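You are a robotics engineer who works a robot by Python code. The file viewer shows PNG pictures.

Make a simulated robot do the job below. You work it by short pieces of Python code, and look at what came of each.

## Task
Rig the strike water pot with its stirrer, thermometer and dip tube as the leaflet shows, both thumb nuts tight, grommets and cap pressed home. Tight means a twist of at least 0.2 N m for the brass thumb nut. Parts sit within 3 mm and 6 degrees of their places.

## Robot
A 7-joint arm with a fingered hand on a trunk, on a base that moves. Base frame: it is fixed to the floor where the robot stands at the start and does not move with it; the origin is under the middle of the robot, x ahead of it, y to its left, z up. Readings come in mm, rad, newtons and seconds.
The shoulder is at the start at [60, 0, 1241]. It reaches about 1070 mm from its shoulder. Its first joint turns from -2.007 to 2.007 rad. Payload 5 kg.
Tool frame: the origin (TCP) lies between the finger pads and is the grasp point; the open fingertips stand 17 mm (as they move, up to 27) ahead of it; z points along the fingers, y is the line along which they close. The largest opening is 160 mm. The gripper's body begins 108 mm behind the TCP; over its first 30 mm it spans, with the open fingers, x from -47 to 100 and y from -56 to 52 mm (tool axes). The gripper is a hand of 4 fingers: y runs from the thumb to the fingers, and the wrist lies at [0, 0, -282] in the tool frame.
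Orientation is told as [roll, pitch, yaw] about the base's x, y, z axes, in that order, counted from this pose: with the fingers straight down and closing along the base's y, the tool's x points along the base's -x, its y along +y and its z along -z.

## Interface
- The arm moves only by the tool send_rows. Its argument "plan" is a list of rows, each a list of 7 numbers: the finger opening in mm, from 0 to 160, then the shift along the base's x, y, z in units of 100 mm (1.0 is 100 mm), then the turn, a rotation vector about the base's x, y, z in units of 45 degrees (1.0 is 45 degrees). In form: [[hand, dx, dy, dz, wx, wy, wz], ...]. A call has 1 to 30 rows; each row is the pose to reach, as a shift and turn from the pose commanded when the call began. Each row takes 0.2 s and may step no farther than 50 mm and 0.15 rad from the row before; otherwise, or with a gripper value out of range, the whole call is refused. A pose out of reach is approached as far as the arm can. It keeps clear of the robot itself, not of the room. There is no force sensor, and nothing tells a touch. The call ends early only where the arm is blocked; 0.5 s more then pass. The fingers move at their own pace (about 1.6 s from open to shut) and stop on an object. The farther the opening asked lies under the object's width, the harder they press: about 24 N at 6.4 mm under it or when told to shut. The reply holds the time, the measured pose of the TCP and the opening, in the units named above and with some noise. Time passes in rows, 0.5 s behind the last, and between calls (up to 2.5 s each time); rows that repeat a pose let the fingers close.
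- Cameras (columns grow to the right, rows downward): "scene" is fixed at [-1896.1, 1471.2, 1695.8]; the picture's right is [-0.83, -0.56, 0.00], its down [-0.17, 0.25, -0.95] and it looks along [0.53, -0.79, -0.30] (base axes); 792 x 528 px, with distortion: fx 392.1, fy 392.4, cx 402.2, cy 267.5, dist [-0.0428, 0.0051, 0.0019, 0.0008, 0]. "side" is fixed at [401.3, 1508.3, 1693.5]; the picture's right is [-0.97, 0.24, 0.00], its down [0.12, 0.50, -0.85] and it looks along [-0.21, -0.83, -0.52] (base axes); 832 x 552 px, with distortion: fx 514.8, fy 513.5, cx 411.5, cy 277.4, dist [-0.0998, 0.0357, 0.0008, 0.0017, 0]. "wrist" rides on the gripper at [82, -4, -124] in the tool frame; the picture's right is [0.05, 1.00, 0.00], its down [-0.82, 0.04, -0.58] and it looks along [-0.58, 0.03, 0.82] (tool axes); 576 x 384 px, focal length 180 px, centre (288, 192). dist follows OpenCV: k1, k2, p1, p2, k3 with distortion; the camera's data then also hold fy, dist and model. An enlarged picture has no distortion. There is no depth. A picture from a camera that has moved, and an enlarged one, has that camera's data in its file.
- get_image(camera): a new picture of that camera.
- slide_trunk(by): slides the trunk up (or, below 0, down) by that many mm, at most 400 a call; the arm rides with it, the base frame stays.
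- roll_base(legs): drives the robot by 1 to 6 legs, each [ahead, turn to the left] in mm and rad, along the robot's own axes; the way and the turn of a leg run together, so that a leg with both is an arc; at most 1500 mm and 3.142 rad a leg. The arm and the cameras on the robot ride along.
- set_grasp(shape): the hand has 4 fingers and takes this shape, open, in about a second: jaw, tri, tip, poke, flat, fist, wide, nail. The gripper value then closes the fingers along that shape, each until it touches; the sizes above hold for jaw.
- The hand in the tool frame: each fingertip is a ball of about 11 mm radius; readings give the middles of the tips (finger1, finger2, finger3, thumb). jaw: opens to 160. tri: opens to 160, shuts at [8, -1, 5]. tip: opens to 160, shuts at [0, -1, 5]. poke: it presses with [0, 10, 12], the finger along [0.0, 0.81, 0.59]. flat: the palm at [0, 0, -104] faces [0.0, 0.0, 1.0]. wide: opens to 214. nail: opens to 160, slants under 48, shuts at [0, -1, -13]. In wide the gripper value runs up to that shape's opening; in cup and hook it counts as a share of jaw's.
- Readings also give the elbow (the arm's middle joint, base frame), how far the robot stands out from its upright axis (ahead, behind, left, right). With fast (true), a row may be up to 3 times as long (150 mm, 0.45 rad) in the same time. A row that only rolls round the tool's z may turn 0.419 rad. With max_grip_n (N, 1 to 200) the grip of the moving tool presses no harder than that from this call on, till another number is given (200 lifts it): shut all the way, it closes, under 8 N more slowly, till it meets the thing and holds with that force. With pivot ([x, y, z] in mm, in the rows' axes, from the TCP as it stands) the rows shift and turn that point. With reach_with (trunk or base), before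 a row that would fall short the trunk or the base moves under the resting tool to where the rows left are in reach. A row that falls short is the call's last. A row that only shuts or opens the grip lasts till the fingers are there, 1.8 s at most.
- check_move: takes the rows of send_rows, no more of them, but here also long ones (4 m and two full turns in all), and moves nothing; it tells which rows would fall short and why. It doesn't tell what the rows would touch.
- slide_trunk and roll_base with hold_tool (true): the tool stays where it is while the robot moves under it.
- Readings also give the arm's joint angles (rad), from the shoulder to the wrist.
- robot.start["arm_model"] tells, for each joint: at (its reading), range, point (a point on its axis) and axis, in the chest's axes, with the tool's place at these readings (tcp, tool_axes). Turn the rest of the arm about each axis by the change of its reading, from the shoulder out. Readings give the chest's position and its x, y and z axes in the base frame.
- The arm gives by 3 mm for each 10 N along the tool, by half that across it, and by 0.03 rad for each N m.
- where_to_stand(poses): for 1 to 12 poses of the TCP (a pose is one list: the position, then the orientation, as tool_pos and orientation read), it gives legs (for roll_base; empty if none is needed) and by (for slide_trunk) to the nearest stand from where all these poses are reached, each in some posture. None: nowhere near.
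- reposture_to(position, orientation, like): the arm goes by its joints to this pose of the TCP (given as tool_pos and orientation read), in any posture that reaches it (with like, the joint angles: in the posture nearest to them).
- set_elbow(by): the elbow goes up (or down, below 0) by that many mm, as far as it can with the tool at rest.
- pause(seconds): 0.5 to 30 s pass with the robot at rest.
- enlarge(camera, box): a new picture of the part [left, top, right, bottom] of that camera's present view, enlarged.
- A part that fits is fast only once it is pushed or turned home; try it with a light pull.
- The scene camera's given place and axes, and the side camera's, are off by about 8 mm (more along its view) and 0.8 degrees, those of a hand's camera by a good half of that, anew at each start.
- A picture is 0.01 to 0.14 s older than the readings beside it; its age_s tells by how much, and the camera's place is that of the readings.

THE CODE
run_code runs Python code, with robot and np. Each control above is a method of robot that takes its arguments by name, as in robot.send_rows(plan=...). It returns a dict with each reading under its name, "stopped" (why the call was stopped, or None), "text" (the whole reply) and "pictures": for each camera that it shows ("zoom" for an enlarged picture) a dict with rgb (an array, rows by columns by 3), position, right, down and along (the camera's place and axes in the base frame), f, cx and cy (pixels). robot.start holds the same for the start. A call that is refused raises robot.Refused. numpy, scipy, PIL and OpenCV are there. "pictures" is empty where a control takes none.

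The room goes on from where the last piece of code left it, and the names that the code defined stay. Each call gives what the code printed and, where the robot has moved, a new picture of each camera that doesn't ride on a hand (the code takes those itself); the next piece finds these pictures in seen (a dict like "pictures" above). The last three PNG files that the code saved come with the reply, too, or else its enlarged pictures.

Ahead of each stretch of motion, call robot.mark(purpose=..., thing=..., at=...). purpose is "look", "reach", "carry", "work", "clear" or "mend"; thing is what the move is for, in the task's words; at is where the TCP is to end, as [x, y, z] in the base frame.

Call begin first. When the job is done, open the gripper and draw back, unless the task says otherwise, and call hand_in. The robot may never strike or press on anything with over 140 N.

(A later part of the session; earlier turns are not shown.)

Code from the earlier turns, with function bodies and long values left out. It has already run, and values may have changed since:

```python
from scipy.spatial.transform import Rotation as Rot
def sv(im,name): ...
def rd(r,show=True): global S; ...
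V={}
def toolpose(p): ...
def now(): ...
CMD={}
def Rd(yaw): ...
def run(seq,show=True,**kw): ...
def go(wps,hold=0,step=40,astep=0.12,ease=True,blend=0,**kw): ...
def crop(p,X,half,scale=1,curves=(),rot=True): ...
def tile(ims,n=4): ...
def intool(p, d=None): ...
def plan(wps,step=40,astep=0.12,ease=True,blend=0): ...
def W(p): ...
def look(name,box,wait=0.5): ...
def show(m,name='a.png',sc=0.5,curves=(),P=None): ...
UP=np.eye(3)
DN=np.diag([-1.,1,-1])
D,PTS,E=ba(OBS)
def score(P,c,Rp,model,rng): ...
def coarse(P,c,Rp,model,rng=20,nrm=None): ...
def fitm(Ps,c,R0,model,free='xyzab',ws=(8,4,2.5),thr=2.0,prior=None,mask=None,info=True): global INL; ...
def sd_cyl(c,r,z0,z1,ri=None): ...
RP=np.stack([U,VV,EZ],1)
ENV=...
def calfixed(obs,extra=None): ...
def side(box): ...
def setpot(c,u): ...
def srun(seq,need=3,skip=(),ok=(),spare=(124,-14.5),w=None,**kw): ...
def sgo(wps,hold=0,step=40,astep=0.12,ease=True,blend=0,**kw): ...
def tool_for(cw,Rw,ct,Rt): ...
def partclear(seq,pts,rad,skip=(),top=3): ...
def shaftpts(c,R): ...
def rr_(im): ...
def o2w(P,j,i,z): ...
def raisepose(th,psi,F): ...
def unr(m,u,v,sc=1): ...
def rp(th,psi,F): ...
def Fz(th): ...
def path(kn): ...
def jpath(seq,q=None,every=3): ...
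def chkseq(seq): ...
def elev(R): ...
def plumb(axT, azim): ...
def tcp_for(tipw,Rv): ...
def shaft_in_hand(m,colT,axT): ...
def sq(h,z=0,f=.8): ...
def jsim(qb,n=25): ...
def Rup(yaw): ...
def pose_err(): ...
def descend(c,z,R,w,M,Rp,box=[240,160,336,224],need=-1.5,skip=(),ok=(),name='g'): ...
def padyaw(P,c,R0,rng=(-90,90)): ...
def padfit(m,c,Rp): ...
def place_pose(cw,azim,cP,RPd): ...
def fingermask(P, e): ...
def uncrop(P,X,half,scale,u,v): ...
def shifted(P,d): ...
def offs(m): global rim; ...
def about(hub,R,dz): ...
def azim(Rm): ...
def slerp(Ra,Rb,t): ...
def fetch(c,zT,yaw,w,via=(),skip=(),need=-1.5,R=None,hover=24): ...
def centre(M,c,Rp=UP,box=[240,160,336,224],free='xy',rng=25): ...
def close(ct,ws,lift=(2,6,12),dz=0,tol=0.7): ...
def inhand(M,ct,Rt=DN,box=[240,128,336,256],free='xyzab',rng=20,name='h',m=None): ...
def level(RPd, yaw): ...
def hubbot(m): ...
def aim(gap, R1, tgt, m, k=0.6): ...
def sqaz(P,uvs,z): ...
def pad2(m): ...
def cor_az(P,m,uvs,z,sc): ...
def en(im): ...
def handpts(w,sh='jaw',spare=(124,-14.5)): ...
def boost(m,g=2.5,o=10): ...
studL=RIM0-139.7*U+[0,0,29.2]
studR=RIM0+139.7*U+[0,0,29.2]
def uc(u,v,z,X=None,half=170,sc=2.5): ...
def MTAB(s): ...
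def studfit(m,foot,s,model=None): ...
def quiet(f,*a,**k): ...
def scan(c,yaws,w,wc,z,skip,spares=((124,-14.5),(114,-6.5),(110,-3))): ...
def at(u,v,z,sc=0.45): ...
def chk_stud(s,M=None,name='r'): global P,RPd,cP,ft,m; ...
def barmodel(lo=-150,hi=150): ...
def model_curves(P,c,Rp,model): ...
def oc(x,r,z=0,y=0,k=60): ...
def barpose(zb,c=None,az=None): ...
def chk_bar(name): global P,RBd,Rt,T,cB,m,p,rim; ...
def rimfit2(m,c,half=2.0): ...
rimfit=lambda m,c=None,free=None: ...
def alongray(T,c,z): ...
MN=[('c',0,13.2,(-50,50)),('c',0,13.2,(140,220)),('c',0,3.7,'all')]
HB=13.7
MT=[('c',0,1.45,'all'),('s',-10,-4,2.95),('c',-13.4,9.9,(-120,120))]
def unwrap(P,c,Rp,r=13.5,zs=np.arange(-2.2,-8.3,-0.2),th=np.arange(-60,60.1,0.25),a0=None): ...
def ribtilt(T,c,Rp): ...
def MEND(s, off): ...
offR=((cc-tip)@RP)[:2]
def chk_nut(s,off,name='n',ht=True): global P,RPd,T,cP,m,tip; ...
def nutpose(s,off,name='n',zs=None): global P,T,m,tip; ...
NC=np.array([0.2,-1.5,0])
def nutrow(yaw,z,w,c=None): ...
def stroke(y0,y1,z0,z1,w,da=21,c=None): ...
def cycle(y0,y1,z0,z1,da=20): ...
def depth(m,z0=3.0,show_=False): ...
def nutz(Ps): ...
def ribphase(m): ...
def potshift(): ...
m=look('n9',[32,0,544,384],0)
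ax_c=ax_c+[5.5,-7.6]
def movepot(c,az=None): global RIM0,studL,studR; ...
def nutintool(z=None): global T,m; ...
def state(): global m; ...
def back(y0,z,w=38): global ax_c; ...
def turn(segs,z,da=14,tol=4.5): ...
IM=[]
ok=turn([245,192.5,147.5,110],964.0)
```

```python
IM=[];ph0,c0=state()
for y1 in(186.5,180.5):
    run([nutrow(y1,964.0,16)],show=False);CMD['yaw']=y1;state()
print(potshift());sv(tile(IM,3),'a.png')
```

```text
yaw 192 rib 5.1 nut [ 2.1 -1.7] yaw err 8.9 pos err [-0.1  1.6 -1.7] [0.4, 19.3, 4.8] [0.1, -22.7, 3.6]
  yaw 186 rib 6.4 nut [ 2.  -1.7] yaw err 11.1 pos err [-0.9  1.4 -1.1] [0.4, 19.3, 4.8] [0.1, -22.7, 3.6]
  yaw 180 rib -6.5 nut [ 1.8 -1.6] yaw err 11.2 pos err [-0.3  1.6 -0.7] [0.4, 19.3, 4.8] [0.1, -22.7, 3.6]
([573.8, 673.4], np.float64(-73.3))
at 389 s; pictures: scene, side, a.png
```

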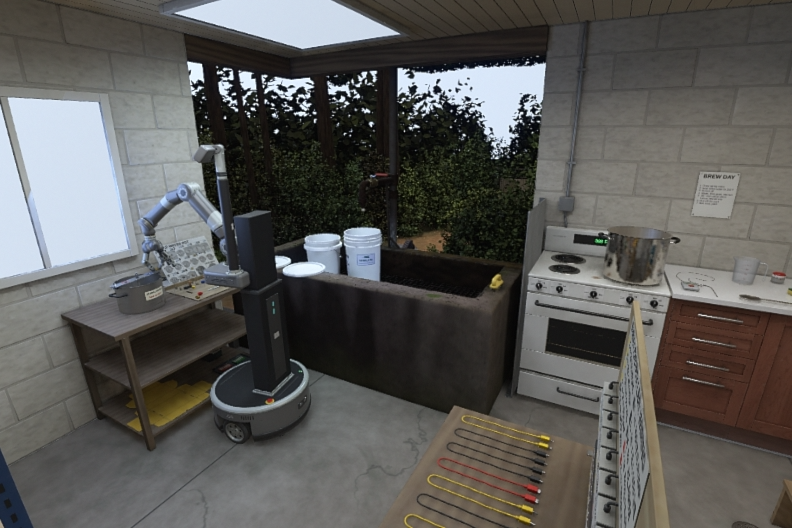

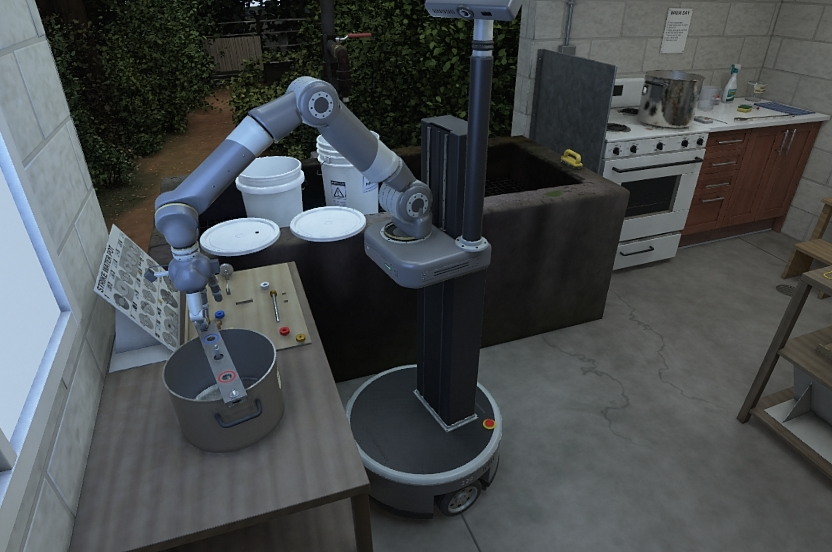

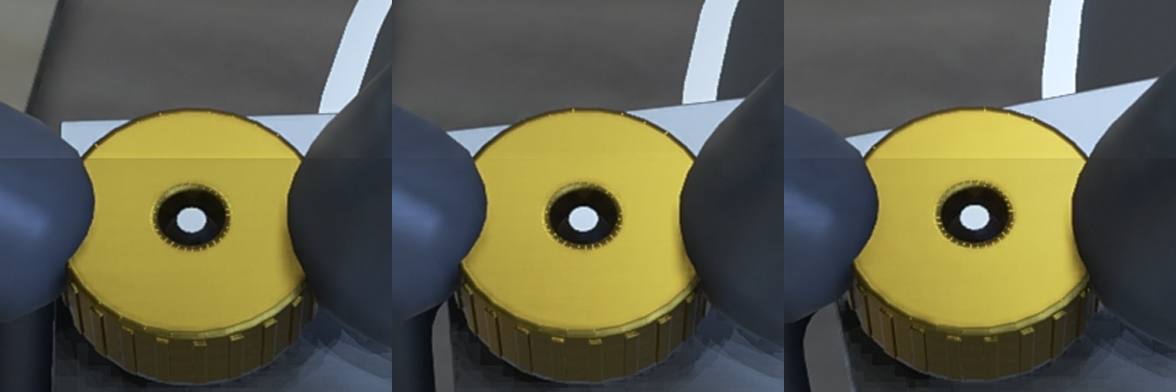

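```python
R_a=now()[1]
robot.mark(purpose='clear',thing='brass thumb nut',at=[650,380,1000])
run([nutrow(180.5,964.0,40)])
R_b=now()[1];dy=Rot.from_matrix(R_a@R_b.T).as_rotvec()[2];print('spring back mrad',dy*1000,'-> Nm',dy/0.03)
m=look('n10',[32,0,544,384],0);P=W(m);show(m,'a.png',0.4)
print(potshift());sv(np.asarray(side([205,370,265,420])['rgb']),'b.png')
```

```text
t 390.3 pos [655.3, 403.0, 964.8] ori [0.0, -0.001, -3.13] w 40.8 q [-0.052, 0.597, 0.016, 1.583, -0.318, 1.127, 1.602]  
 cam-tool [654.1  406.09 963.96] err [-0.3   2.16 -0.04] rot err mrad [-0.   -0.49 -0.04]
spring back mrad 11.276364757999822 -> Nm 0.3758788252666607
([573.8, 673.4], np.float64(-73.2))
at 390 s; pictures: scene, side, a.png, b.png
```

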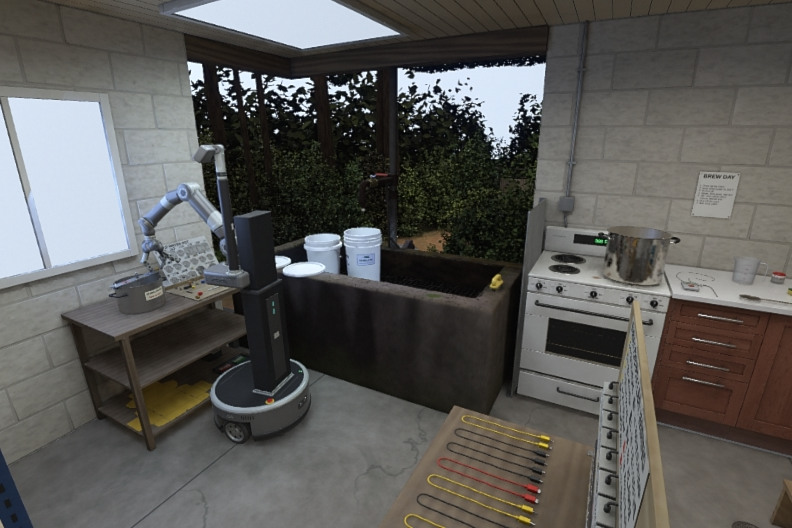

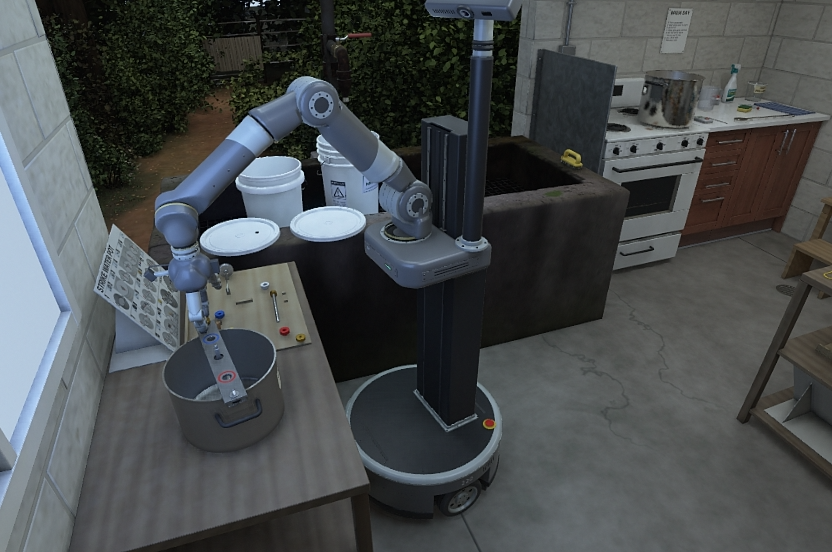

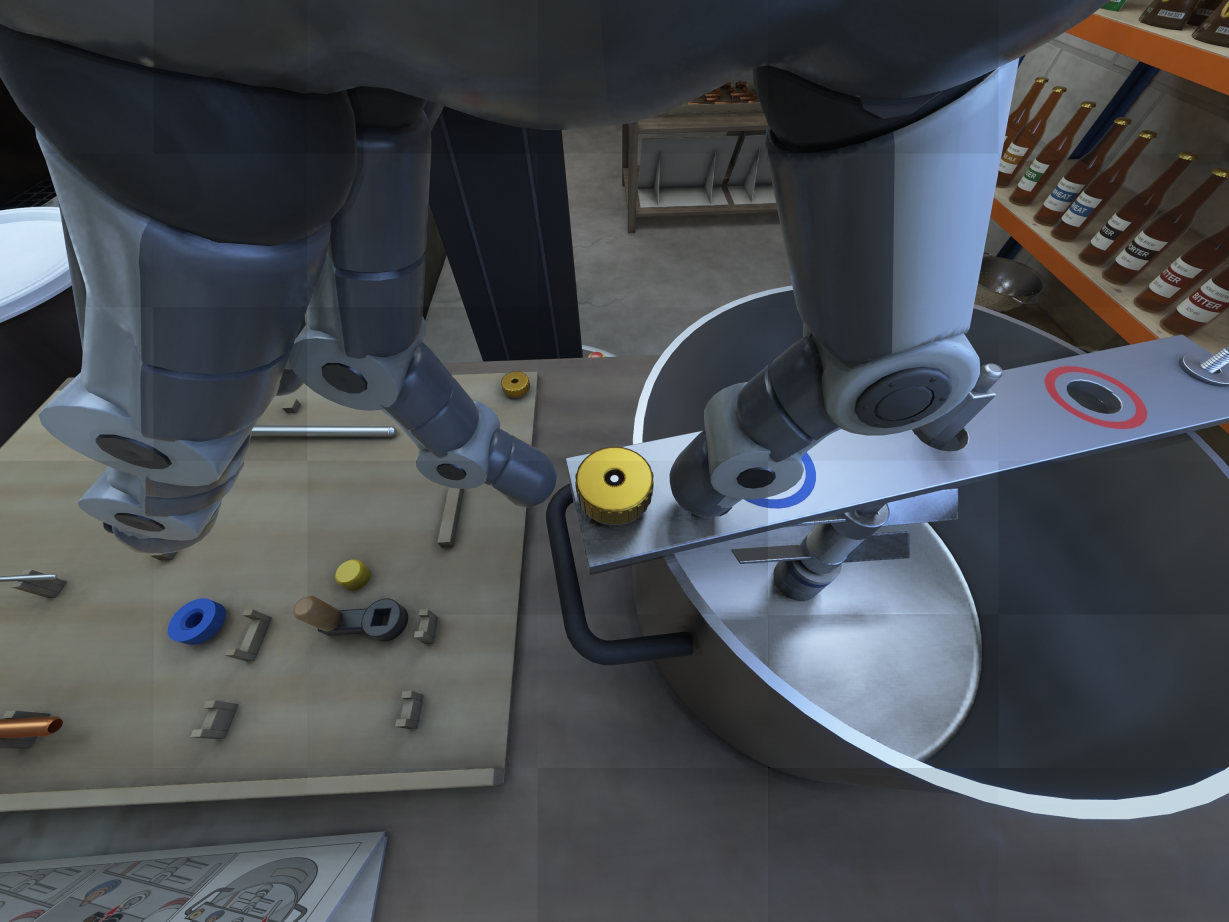

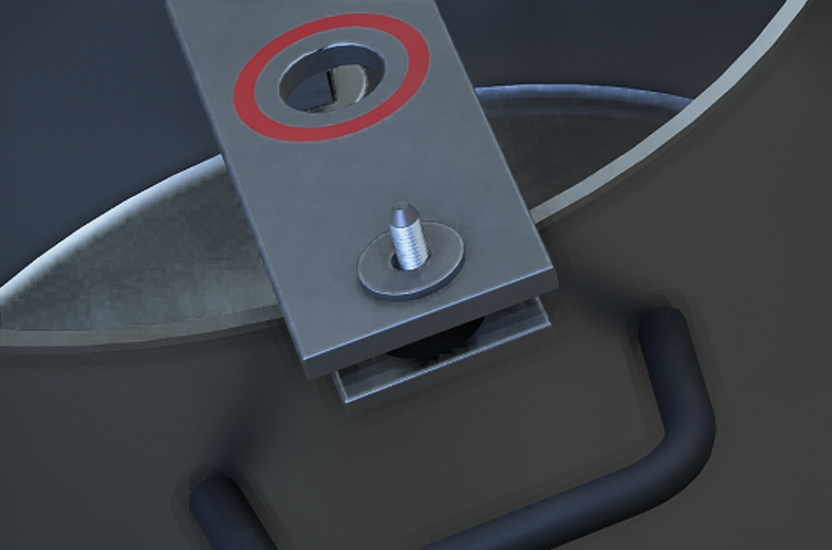

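```python
PAZ=106.8;movepot(np.array([613.2,540.1,0]))
ENV['nutSR']=sd_cyl(studR,13.7,945,961)
robot.mark(purpose='reach',thing='brass thumb nut',at=[432,291,785])
p=CMD['p'];c=PTS['nutN'];R=Rd(340)
seq=plan([(p+[0,0,38],Rd(183),38),([590,330,1008],Rd(225),38),([470,280,950],Rd(305),38),([c[0],c[1],865],R,38),([c[0],c[1],812],R,38)],step=[18,42,42,40,22],astep=0.145,blend=22)
jpath(seq,every=6)
srun(seq,need=0.5,skip=('nutSR',))
m=look('n11',[192,96,384,256],0);P=W(m);p,Rt=toolpose(m)
cw=coarse(P,c,UP,MN,25);cw,_=fitm(P,cw,UP,[('c',-0.3,13.3,(135,225)),('c',-0.4,3.5,'all')],free='xy',ws=(3,2));print('nut',cw,(cw-p)@Rt)
show(m,'a.png',0.7,curves=model_curves(P,cw,UP,MN),P=P)
```

```text
pot [613.2 540.1   0. ] azimuth -73.2
[[-0.05  0.59  0.02  1.58 -0.32  1.14  1.59]
 [ 0.13  0.39  0.14  1.81 -0.37  1.12  0.92]
 [ 0.31  0.26  0.28  2.1  -0.35  0.93  0.1 ]
 [ 0.44  0.24  0.4   2.34 -0.34  0.68 -0.64]
 [ 0.29  0.5   0.27  2.41 -0.57  0.32 -0.6 ]]
  clear: th-bar 11.1@0, th-studR 15.2@0, f2-bar 15.9@0, f2-nutN 17.3@24
t 395.6 pos [432.5, 289.8, 812.2] ori [-0.002, 0.003, -0.349] w 38.0 q [0.286, 0.496, 0.267, 2.414, -0.552, 0.325, -0.621]  
 cam-tool [431.73 289.73 813.21] err [-0.01 -1.14  1.21] rot err mrad [-0.05  3.81  0.92]
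  fit [431.54 290.25 782.3 ] axis [0.0, 0.0, 1.0]   inl 0.32 rms 0.24
nut [431.54 290.25 782.3 ] [ 0.25  0.47 30.9 ]
at 396 s; pictures: scene, side, a.png
```

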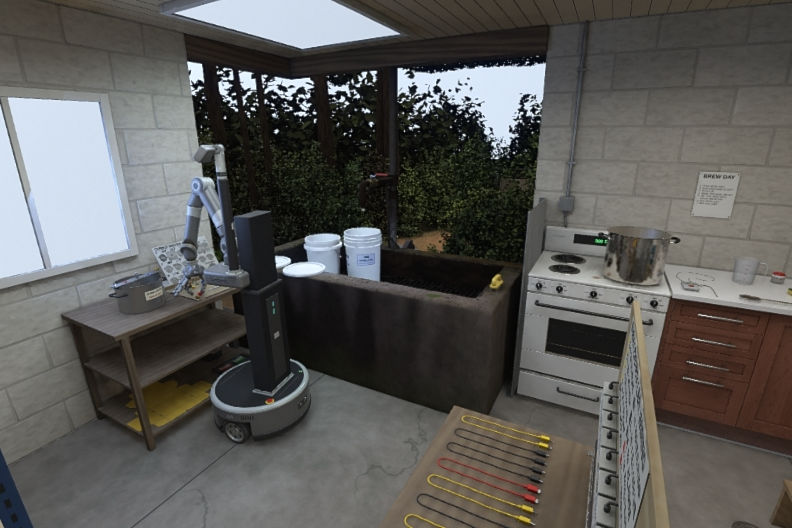

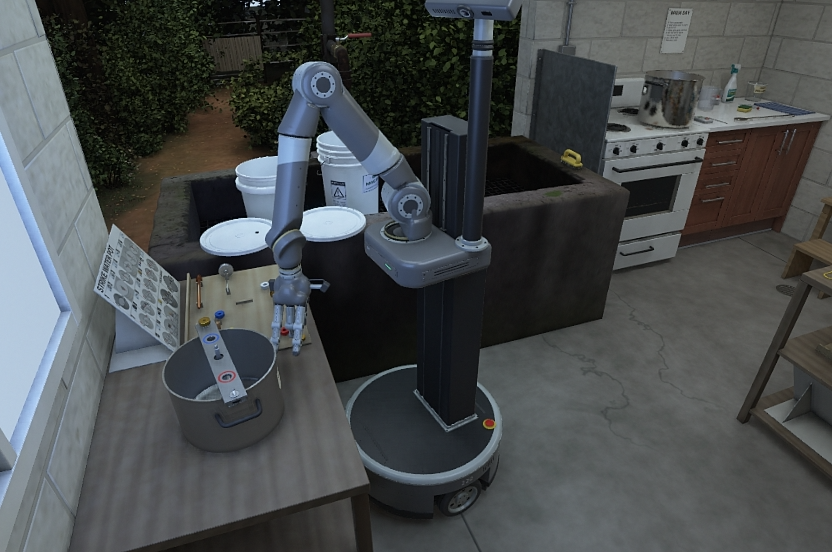

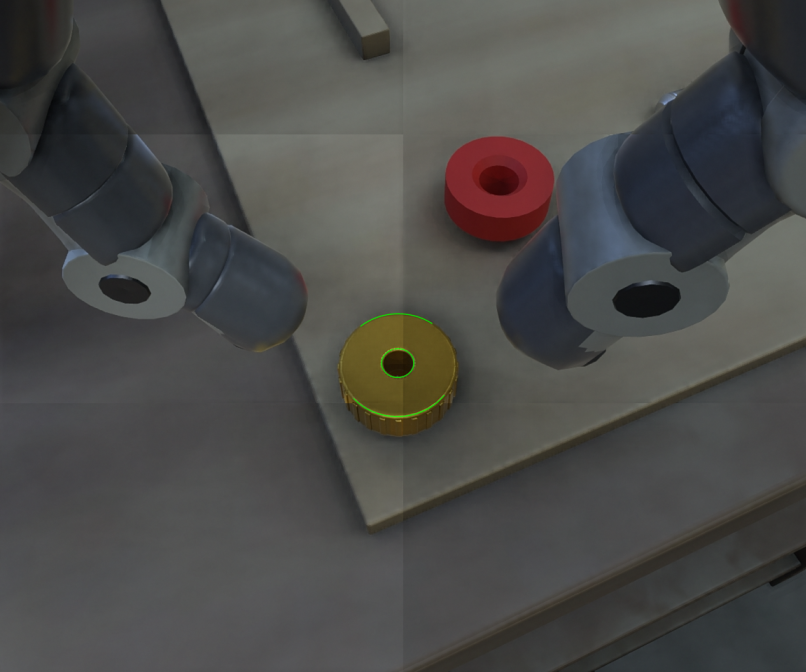

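```python
MN2=[('c',-0.3,13.3,(135,225)),('c',-0.4,3.5,'all')]
e=toolpose(m)[0]-CMD['p']
p1=cw*[1,1,0]+R@np.array([0,0.8,0])-0.5*np.r_[e[:2],0];p1[2]=785.6
sgo([(p1,R,38)],step=8,need=3,skip=('board','table','nutN'))
m,ct=centre(MN2,cw,box=[240,160,336,224],free='xy')
assert np.hypot(ct[0],ct[1]+0.5)<3.5
p=CMD['p']+R@np.array([ct[0],ct[1]+0.5,0])*0.9;p[2]-=np.clip(toolpose(m)[0][2]-785.3,0,1.5)
r=run([(p,R,w) for w in (31,16)],show=False,max_grip_n=12);print(r['tool_pos'],r['fingertips'],r['width'])
robot.mark(purpose='carry',thing='brass thumb nut',at=[573,674,970])
r=run([(p+[0,0,h],R,16) for h in (3,10,22,38)]);print(r['fingertips'],r['width'])
m=look('h',[192,128,384,256],0)
_,cP,RPd=inhand(MN,np.array([0,-1,3.]),m=m);T=intool(m);RPd=ribtilt(T,cP,RPd);print(RPd[:,2])
sv(crop(T,cP,150,2.8,curves=model_curves(T,cP,RPd,MN)),'b.png')
```

```text
clear: th-gred 29.7@3, f2-gred 51.4@3, f3-gred 95.2@4, body-gred 109.9@4
t 397.4 pos [431.3, 290.6, 786.1] ori [-0.004, 0.002, -0.347] w 38.1 q [0.209, 0.569, 0.187, 2.402, -0.574, 0.239, -0.552]  
 cam-tool [430.48 289.14 784.76] err [-1.33 -2.43 -0.84] rot err mrad [-1.91  1.11  1.52]
  fit [1.15 0.14 2.46] axis [0.0, -0.002, -1.0]   inl 0.39 rms 0.26
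  tips [[30.7, 122.9, -12.8], [-0.3, 28.8, 6.6], [-29.2, 123.3, -13.5], [0.1, -32.5, 4.1]]
[431.3, 289.6, 786.9] [[29.9, 107.7, -1.1], [0.6, 19.8, 5.3], [-30.5, 106.0, 0.8], [0.5, -24.7, 1.9]] 26.2
t 399.9 pos [428.1, 290.6, 824.7] ori [-0.002, 0.0, -0.346] w 26.1 q [0.304, 0.463, 0.293, 2.423, -0.539, 0.349, -0.642]  
 cam-tool [429.91 292.07 822.69] err [-1.13 -0.39 -0.91] rot err mrad [-1.95  0.71  0.7 ]
[[29.9, 95.4, 3.3], [0.6, 19.8, 5.3], [-30.8, 102.9, 1.7], [0.5, -24.7, 1.9]] 26.1
  fit [-0.85 -2.15  5.55] axis [0.044, -0.005, -0.999]   inl 0.40 rms 0.34
[ 0.04 -0.   -1.  ]
at 400 s; pictures: scene, side, b.png
```

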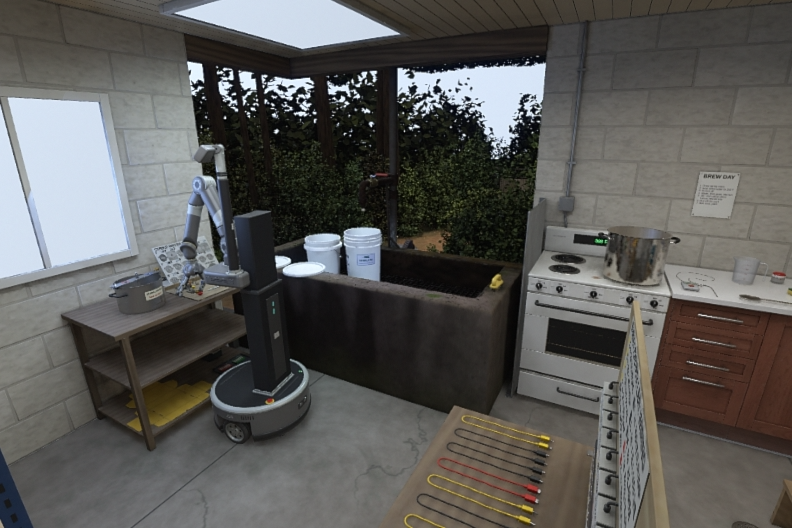

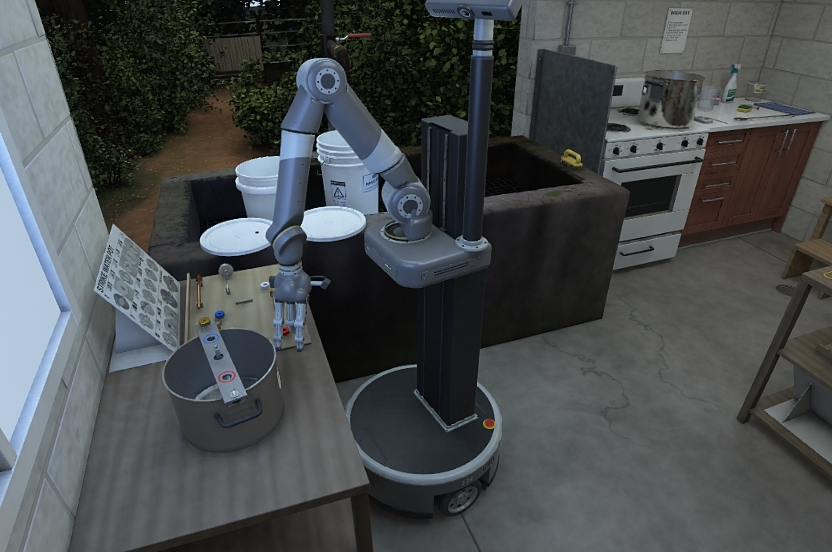

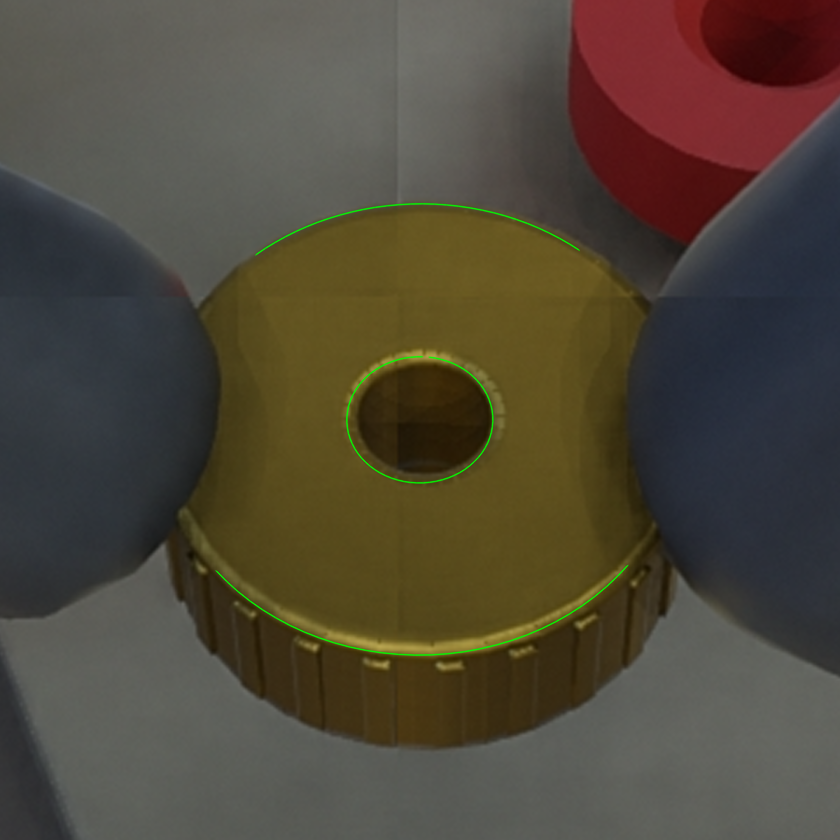

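```python
Pn=W(V['n11']);best=[]
for zb in np.arange(-11,-8,0.1): best.append((score(Pn,cw,UP,[('c',zb,13.6,(-45,45))],0)[0],zb))
zb=max(best)[1];print(zb)
MN3=MN2+[('c',zb,13.6,(-55,55))]
print(fitm(Pn,cw,UP,MN3,free='xyzab',ws=(3,2),prior=[1,1,.5,1,1,1])[0]-cw)
cP,RPd=fitm(T,np.array([0.3,-2.2,3.7]),DN,MN3,free='xyzb',ws=(4,2),prior=[1,1,.4,1,1,1])
cP=alongray(T,cP,np.clip(cP[2],3,4.5));print(cP)
ENV.pop('nutN',None)
R1=level(RPd,483-360);pa=studL+[0.5,0,28]-R1@(cP-HB*RPd[:,2])
seq=plan([([435,300,930],Rd(355),None),([470,450,1020],Rd(410),None),(pa+[-15,-25,22],Rd(475),None),(pa,R1,None)],step=[40,45,42,15],astep=0.145,blend=35)
jpath(seq,every=6)
srun(seq,need=8,spare=(95,4))
m=look('n12',[192,96,384,256],0);P=W(m);T=intool(m)
c2,R2=fitm(T,cP,RPd,MN3,free='xyb',ws=(4,2));cP,RPd=c2,ribtilt(T,c2,R2)
tip=coarse(P,studL+[0.5,0,0],UP,MT,25);tip,_=fitm(P,tip,UP,MT[:2],free='xy',ws=(3,2))
print('nut bottom - tip',hubbot(m)-tip,RPd[:,2])
cc,_=fitm(P,coarse(P,tip,RP,MEND(-1,(0,0)),10),RP,MEND(-1,(0,0)),free='xy',ws=(4,2));offL=((cc-tip)@RP)[:2];print(offL)
sv(crop(P,tip,200,2.2,curves=model_curves(P,tip,UP,MT)+model_curves(P,tip,RP,MEND(-1,offL))),'b.png')
```

```text
-10.200000000000003
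  fit [431.32 290.31 782.67] axis [-0.025, 0.009, 1.0]   inl 0.57 rms 0.31
[-0.22  0.06  0.36]
  fit [-0.34 -2.32  4.11] axis [-0.003, 0.0, -1.0]   inl 0.52 rms 0.38
[-0.34 -2.32  4.11]
[[ 0.58  0.2   0.64  2.37 -0.39  0.73 -1.26]
 [ 0.48  0.28  0.85  2.06 -0.55  1.07 -1.88]
 [ 0.18  0.65  0.88  1.6  -0.92  1.36 -2.5 ]
 [-0.03  0.89  0.85  1.23 -1.1   1.54 -3.04]]
  clear: 
t 405.0 pos [571.3, 671.5, 1005.4] ori [-0.001, -0.005, 2.145] w 25.9 q [0.01, 0.93, 0.948, 1.234, -1.197, 1.573, -3.005]  
 cam-tool [ 571.23  673.23 1004.08] err [-0.34  0.95 -1.93] rot err mrad [ 4.56 -0.82 -0.46]
  fit [-0.36 -2.48  4.11] axis [0.008, 0.0, -1.0]   inl 0.50 rms 0.34
  fit [572.69 673.41 960.2 ] axis [0.0, 0.0, 1.0]   inl 0.58 rms 0.37
nut bottom - tip [ 0.25  1.61 26.08] [ 0.01 -0.01 -1.  ]
  fit [573.79 674.4  960.2 ] axis [0.0, 0.0, 1.0]   inl 0.24 rms 0.29
[-0.62  1.35]
at 405 s; pictures: scene, side, b.png
```

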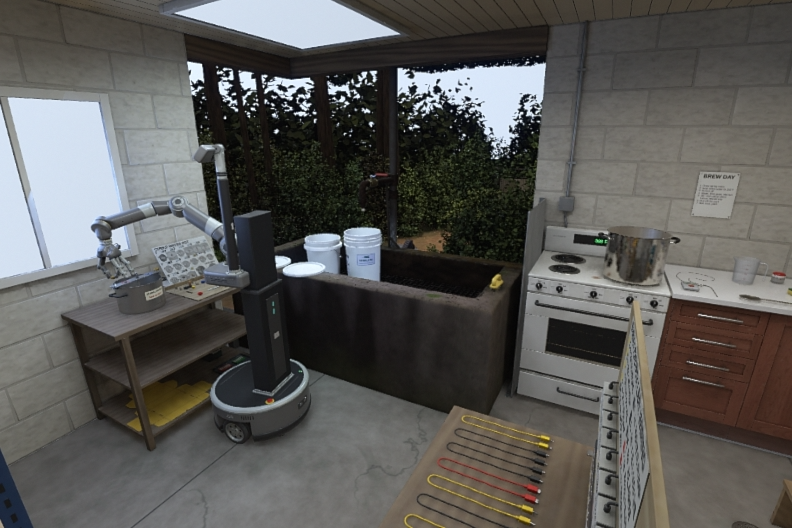

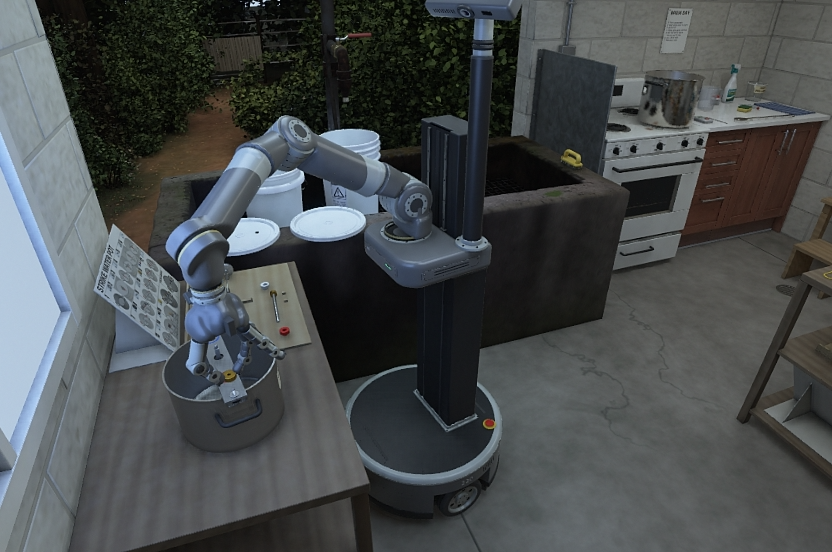

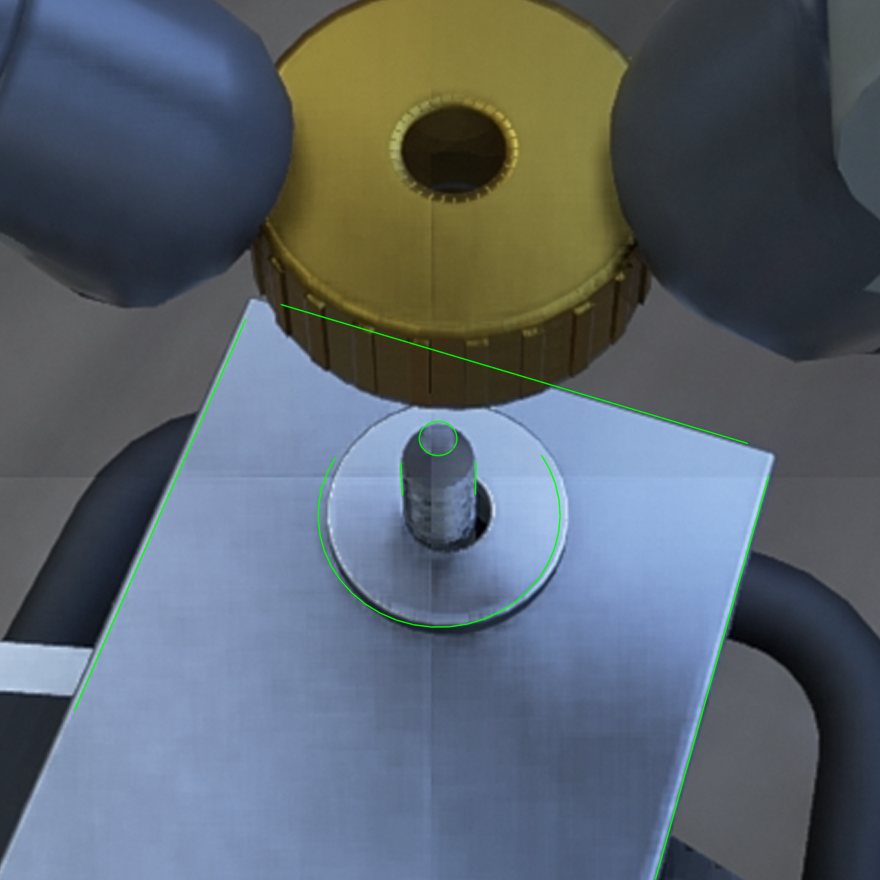

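```python
def MEND(s,off):
    u,v=off;return [('l',(s*14.3+u,-21+v,-15.2),(s*14.3+u,21+v,-15.2))]+[('l',(s*12+u,k*23.4+v,-15.2),(-s*35+u,k*23.4+v,-15.2)) for k in(1,-1)]+[oc(-s*61.8+u,r_,-15.2,v) for r_ in(14.9,18.8)]
BOXN=[192,32,384,256]
mm=look('n12b',BOXN,0);cc,_=fitm(W(mm),tip,RP,MEND(-1,offL),free='xy',ws=(4,2));offL=offL+((cc-tip)@RP)[:2];print(offL)
def chk_nut(s,off,name='n'):
    global m,P,T,tip,cP,RPd
    m=look(name,BOXN,0);P=W(m);T=intool(m)
    M=MEND(s,off);t=coarse(P,tip,RP,M,16);tip,_=fitm(P,t,RP,M,free='xy',ws=(3,2),info=False);i1=INL
    cP=coarse(T,cP,RPd,MN3,12);cP,RPd=fitm(T,cP,RPd,MN3,free='xyb',ws=(3,2));RPd=ribtilt(T,cP,RPd)
    d=hubbot(m)-tip;print('bar inl %.2f'%i1,'nut bottom - tip',d,'axis',(toolpose(m)[1]@RPd[:,2]).round(3).tolist(),'tips',S['fingertips'][1],S['fingertips'][3]);return d
R1=Rd(476);e=toolpose(m)[0]-CMD['p']
go([(aim(2.5,R1,tip,m,0.5)-[0,0,0.4*e[2]],R1,None)],step=10)
d=chk_nut(-1,offL)
show(m,'a.png',0.6,curves=model_curves(P,tip,RP,MEND(-1,offL)),P=P)
sv(np.asarray(side([212,365,256,410])['rgb']),'b.png')
```

```text
fit [572.71 673.27 960.2 ] axis [0.0, 0.0, 1.0]   inl 0.18 rms 0.36
[-0.48  1.33]
t 406.4 pos [571.0, 671.1, 980.3] ori [0.001, -0.002, 2.022] w 25.9 q [0.009, 0.949, 0.925, 1.26, -1.187, 1.52, -2.854]  
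 cam-tool [570.91 670.66 980.31] err [-0.03 -0.82 -0.97] rot err mrad [-0.07  2.96 -2.32]
  fit [-0.42 -2.55  4.11] axis [0.005, -0.009, -1.0]   inl 0.51 rms 0.31
bar inl 0.33 nut bottom - tip [ 0.64 -0.02  2.3 ] axis [0.009, -0.002, 1.0] tips [0.2, 18.1, 5.2] [0.5, -24.7, 1.9]
at 406 s; pictures: scene, side, a.png, b.png
```

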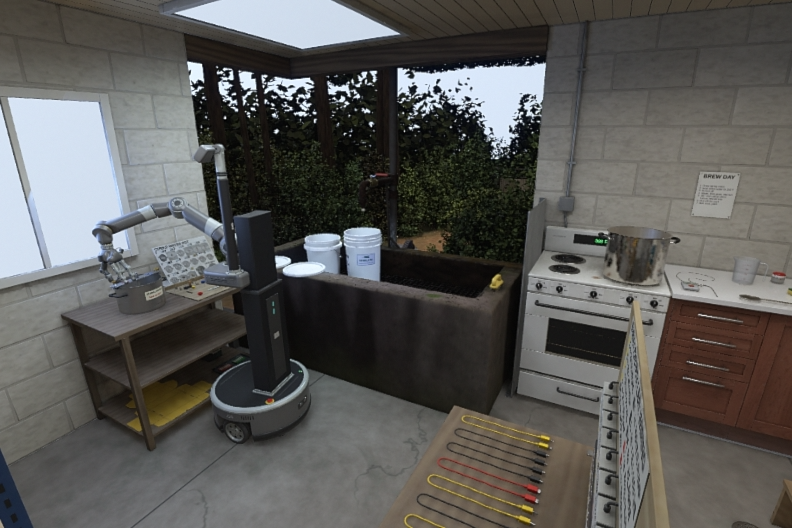

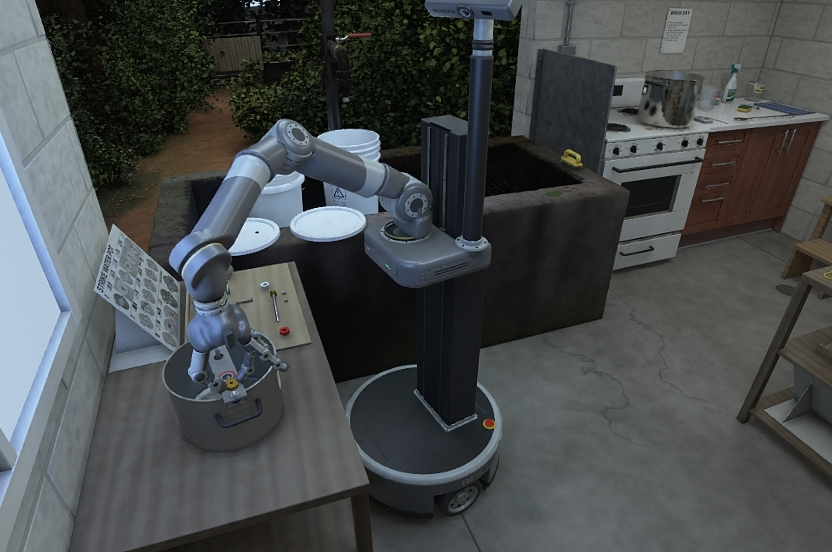

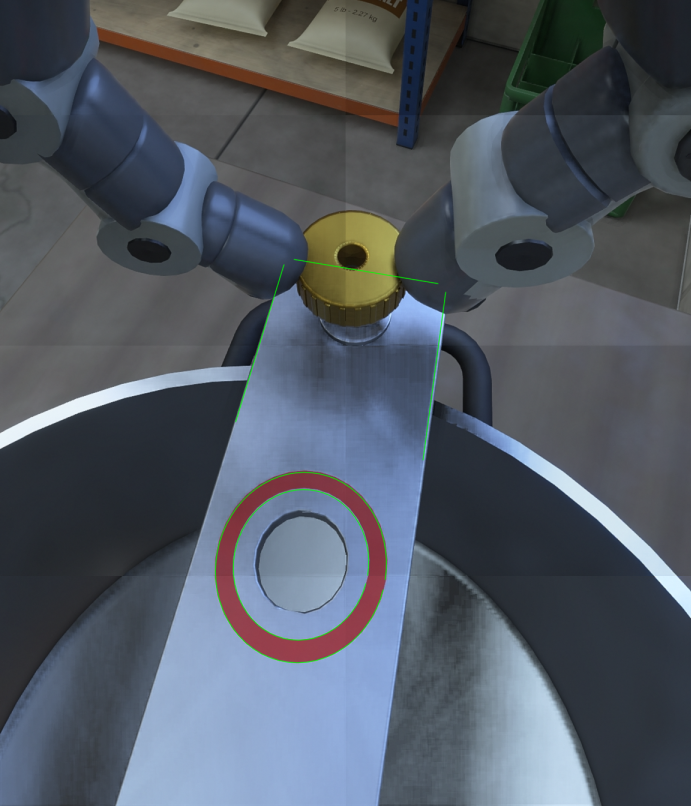

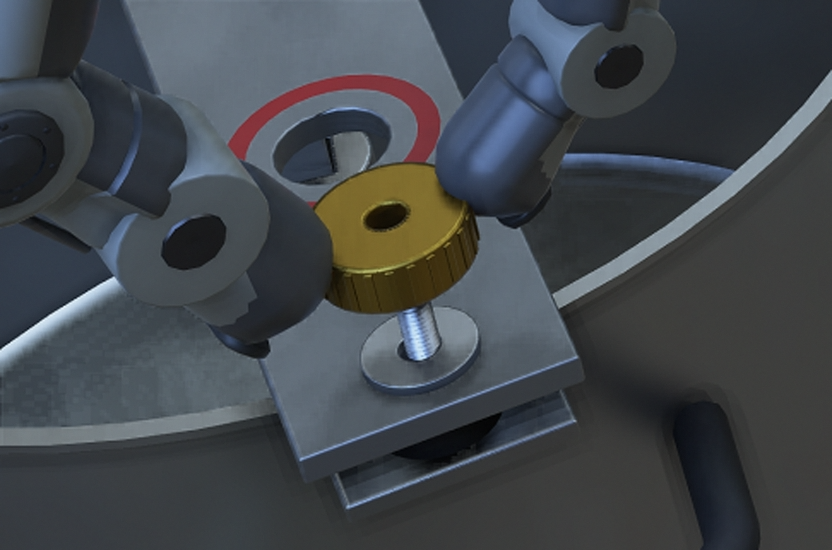

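```python
p=CMD['p']-np.r_[d[:2],0]*0.7
run([(p-[0,0,h],R1,16) for h in (1.5,3.5,5.5,7.5,10,12)])
d=chk_nut(-1,offL)
show(m,'a.png',0.6,curves=model_curves(P,tip,RP,MEND(-1,offL)),P=P)
SBL=[218,378,248,404];sv(np.asarray(side(SBL)['rgb']),'b.png')
```

```text
t 408.0 pos [570.6, 672.0, 969.8] ori [0.001, -0.002, 2.024] w 24.6 q [0.005, 0.963, 0.92, 1.265, -1.189, 1.501, -2.84]  
 cam-tool [571.92 672.26 970.07] err [1.42 0.77 0.79] rot err mrad [ 1.1   2.26 -1.18]
  fit [ 0.13 -2.24  4.11] axis [-0.049, -0.004, -0.999]   inl 0.43 rms 0.28
bar inl 0.25 nut bottom - tip [ 0.67  0.22 -7.93] axis [-0.023, 0.041, 0.999] tips [0.0, 18.9, 5.1] [-0.1, -24.3, 3.5]
at 408 s; pictures: scene, side, a.png, b.png
```

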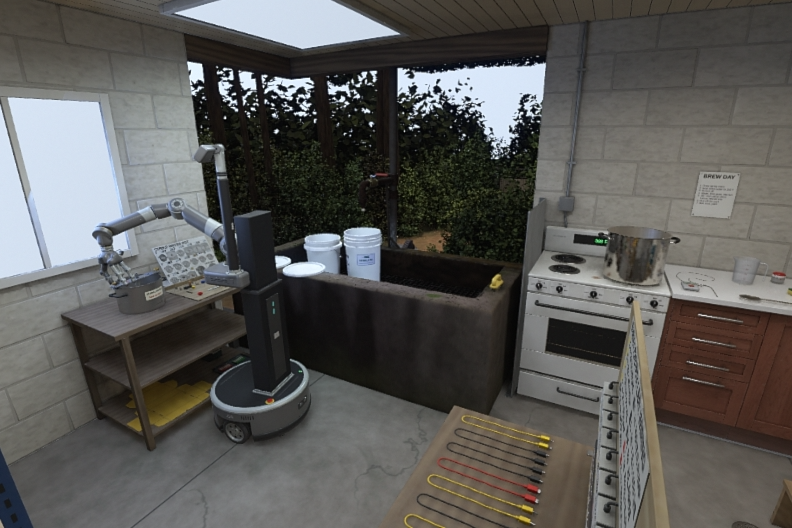

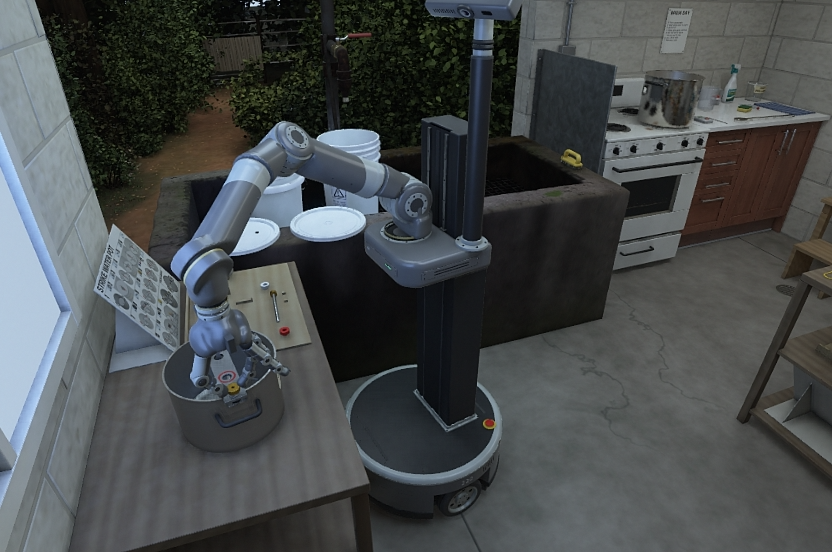

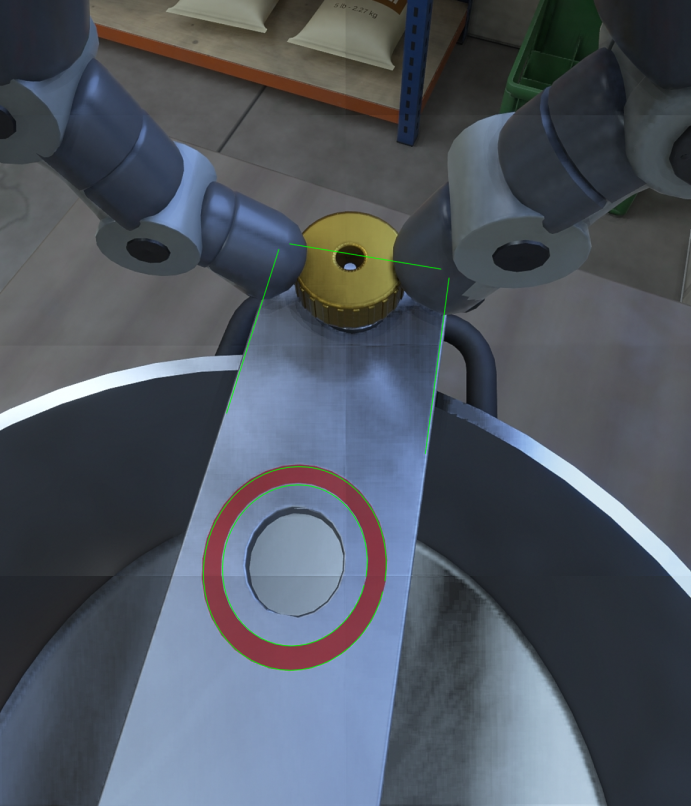

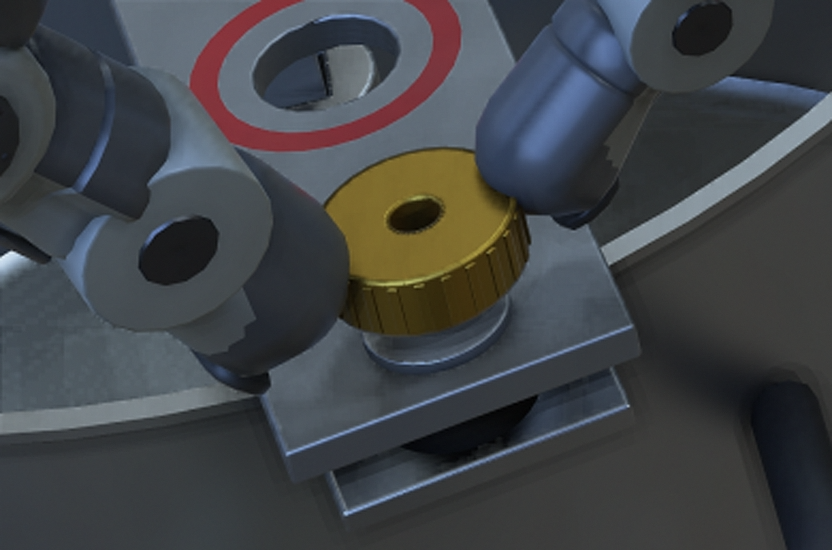

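```python
robot.mark(purpose='work',thing='brass thumb nut',at=[572,672,965])
ax_c=(CMD['p']+R1@np.array([0,-2.3,0]))[:2]+[-0.4,0];print(ax_c)
run([(CMD['p']-[0,0,0.7],R1,38),nutrow(476,965.0,38)],show=False,max_grip_n=200);CMD['yaw']=476
def barheight(s,off):
    m=look('n',BOXN,0);P=W(m);M=MEND(s,off);t=coarse(P,tip,RP,M,16);t,_=fitm(P,t,RP,M,free='xyz',ws=(3,2),info=False)
    h=toolpose(m)[0][2]-(t[2]-15.2);print('  TCP over bar %.1f (cmd %.1f) inl %.2f'%(h,CMD['p'][2],INL));return h
barheight(-1,offL)
ZN=964.9;ct=nutintool()
sv(crop(T,ct,170,2.5,curves=model_curves(T,ct,DN,MN)),'a.png');sv(np.asarray(side(SBL)['rgb']),'b.png')
for nm in('n9','n10'):
    Pq=W(V[nm]);M=MEND(1,offR);t=coarse(Pq,np.array([655,406,960.2]),RP,M,25);t,_=fitm(Pq,t,RP,M,free='xyzc',ws=(4,2),info=False);print(nm,toolpose(V[nm])[0][2]-(t[2]-15.2),INL)
```

```text
[572.16 672.5 ]
  TCP over bar 19.3 (cmd 965.0) inl 0.27
  nut in tool [ 0.06 -1.9   0.04] inl 0.48
n9 14.963655970659374 0.6291666666666667
n10 17.08580248481519 0.3375
at 410 s; pictures: scene, side, a.png, b.png
```

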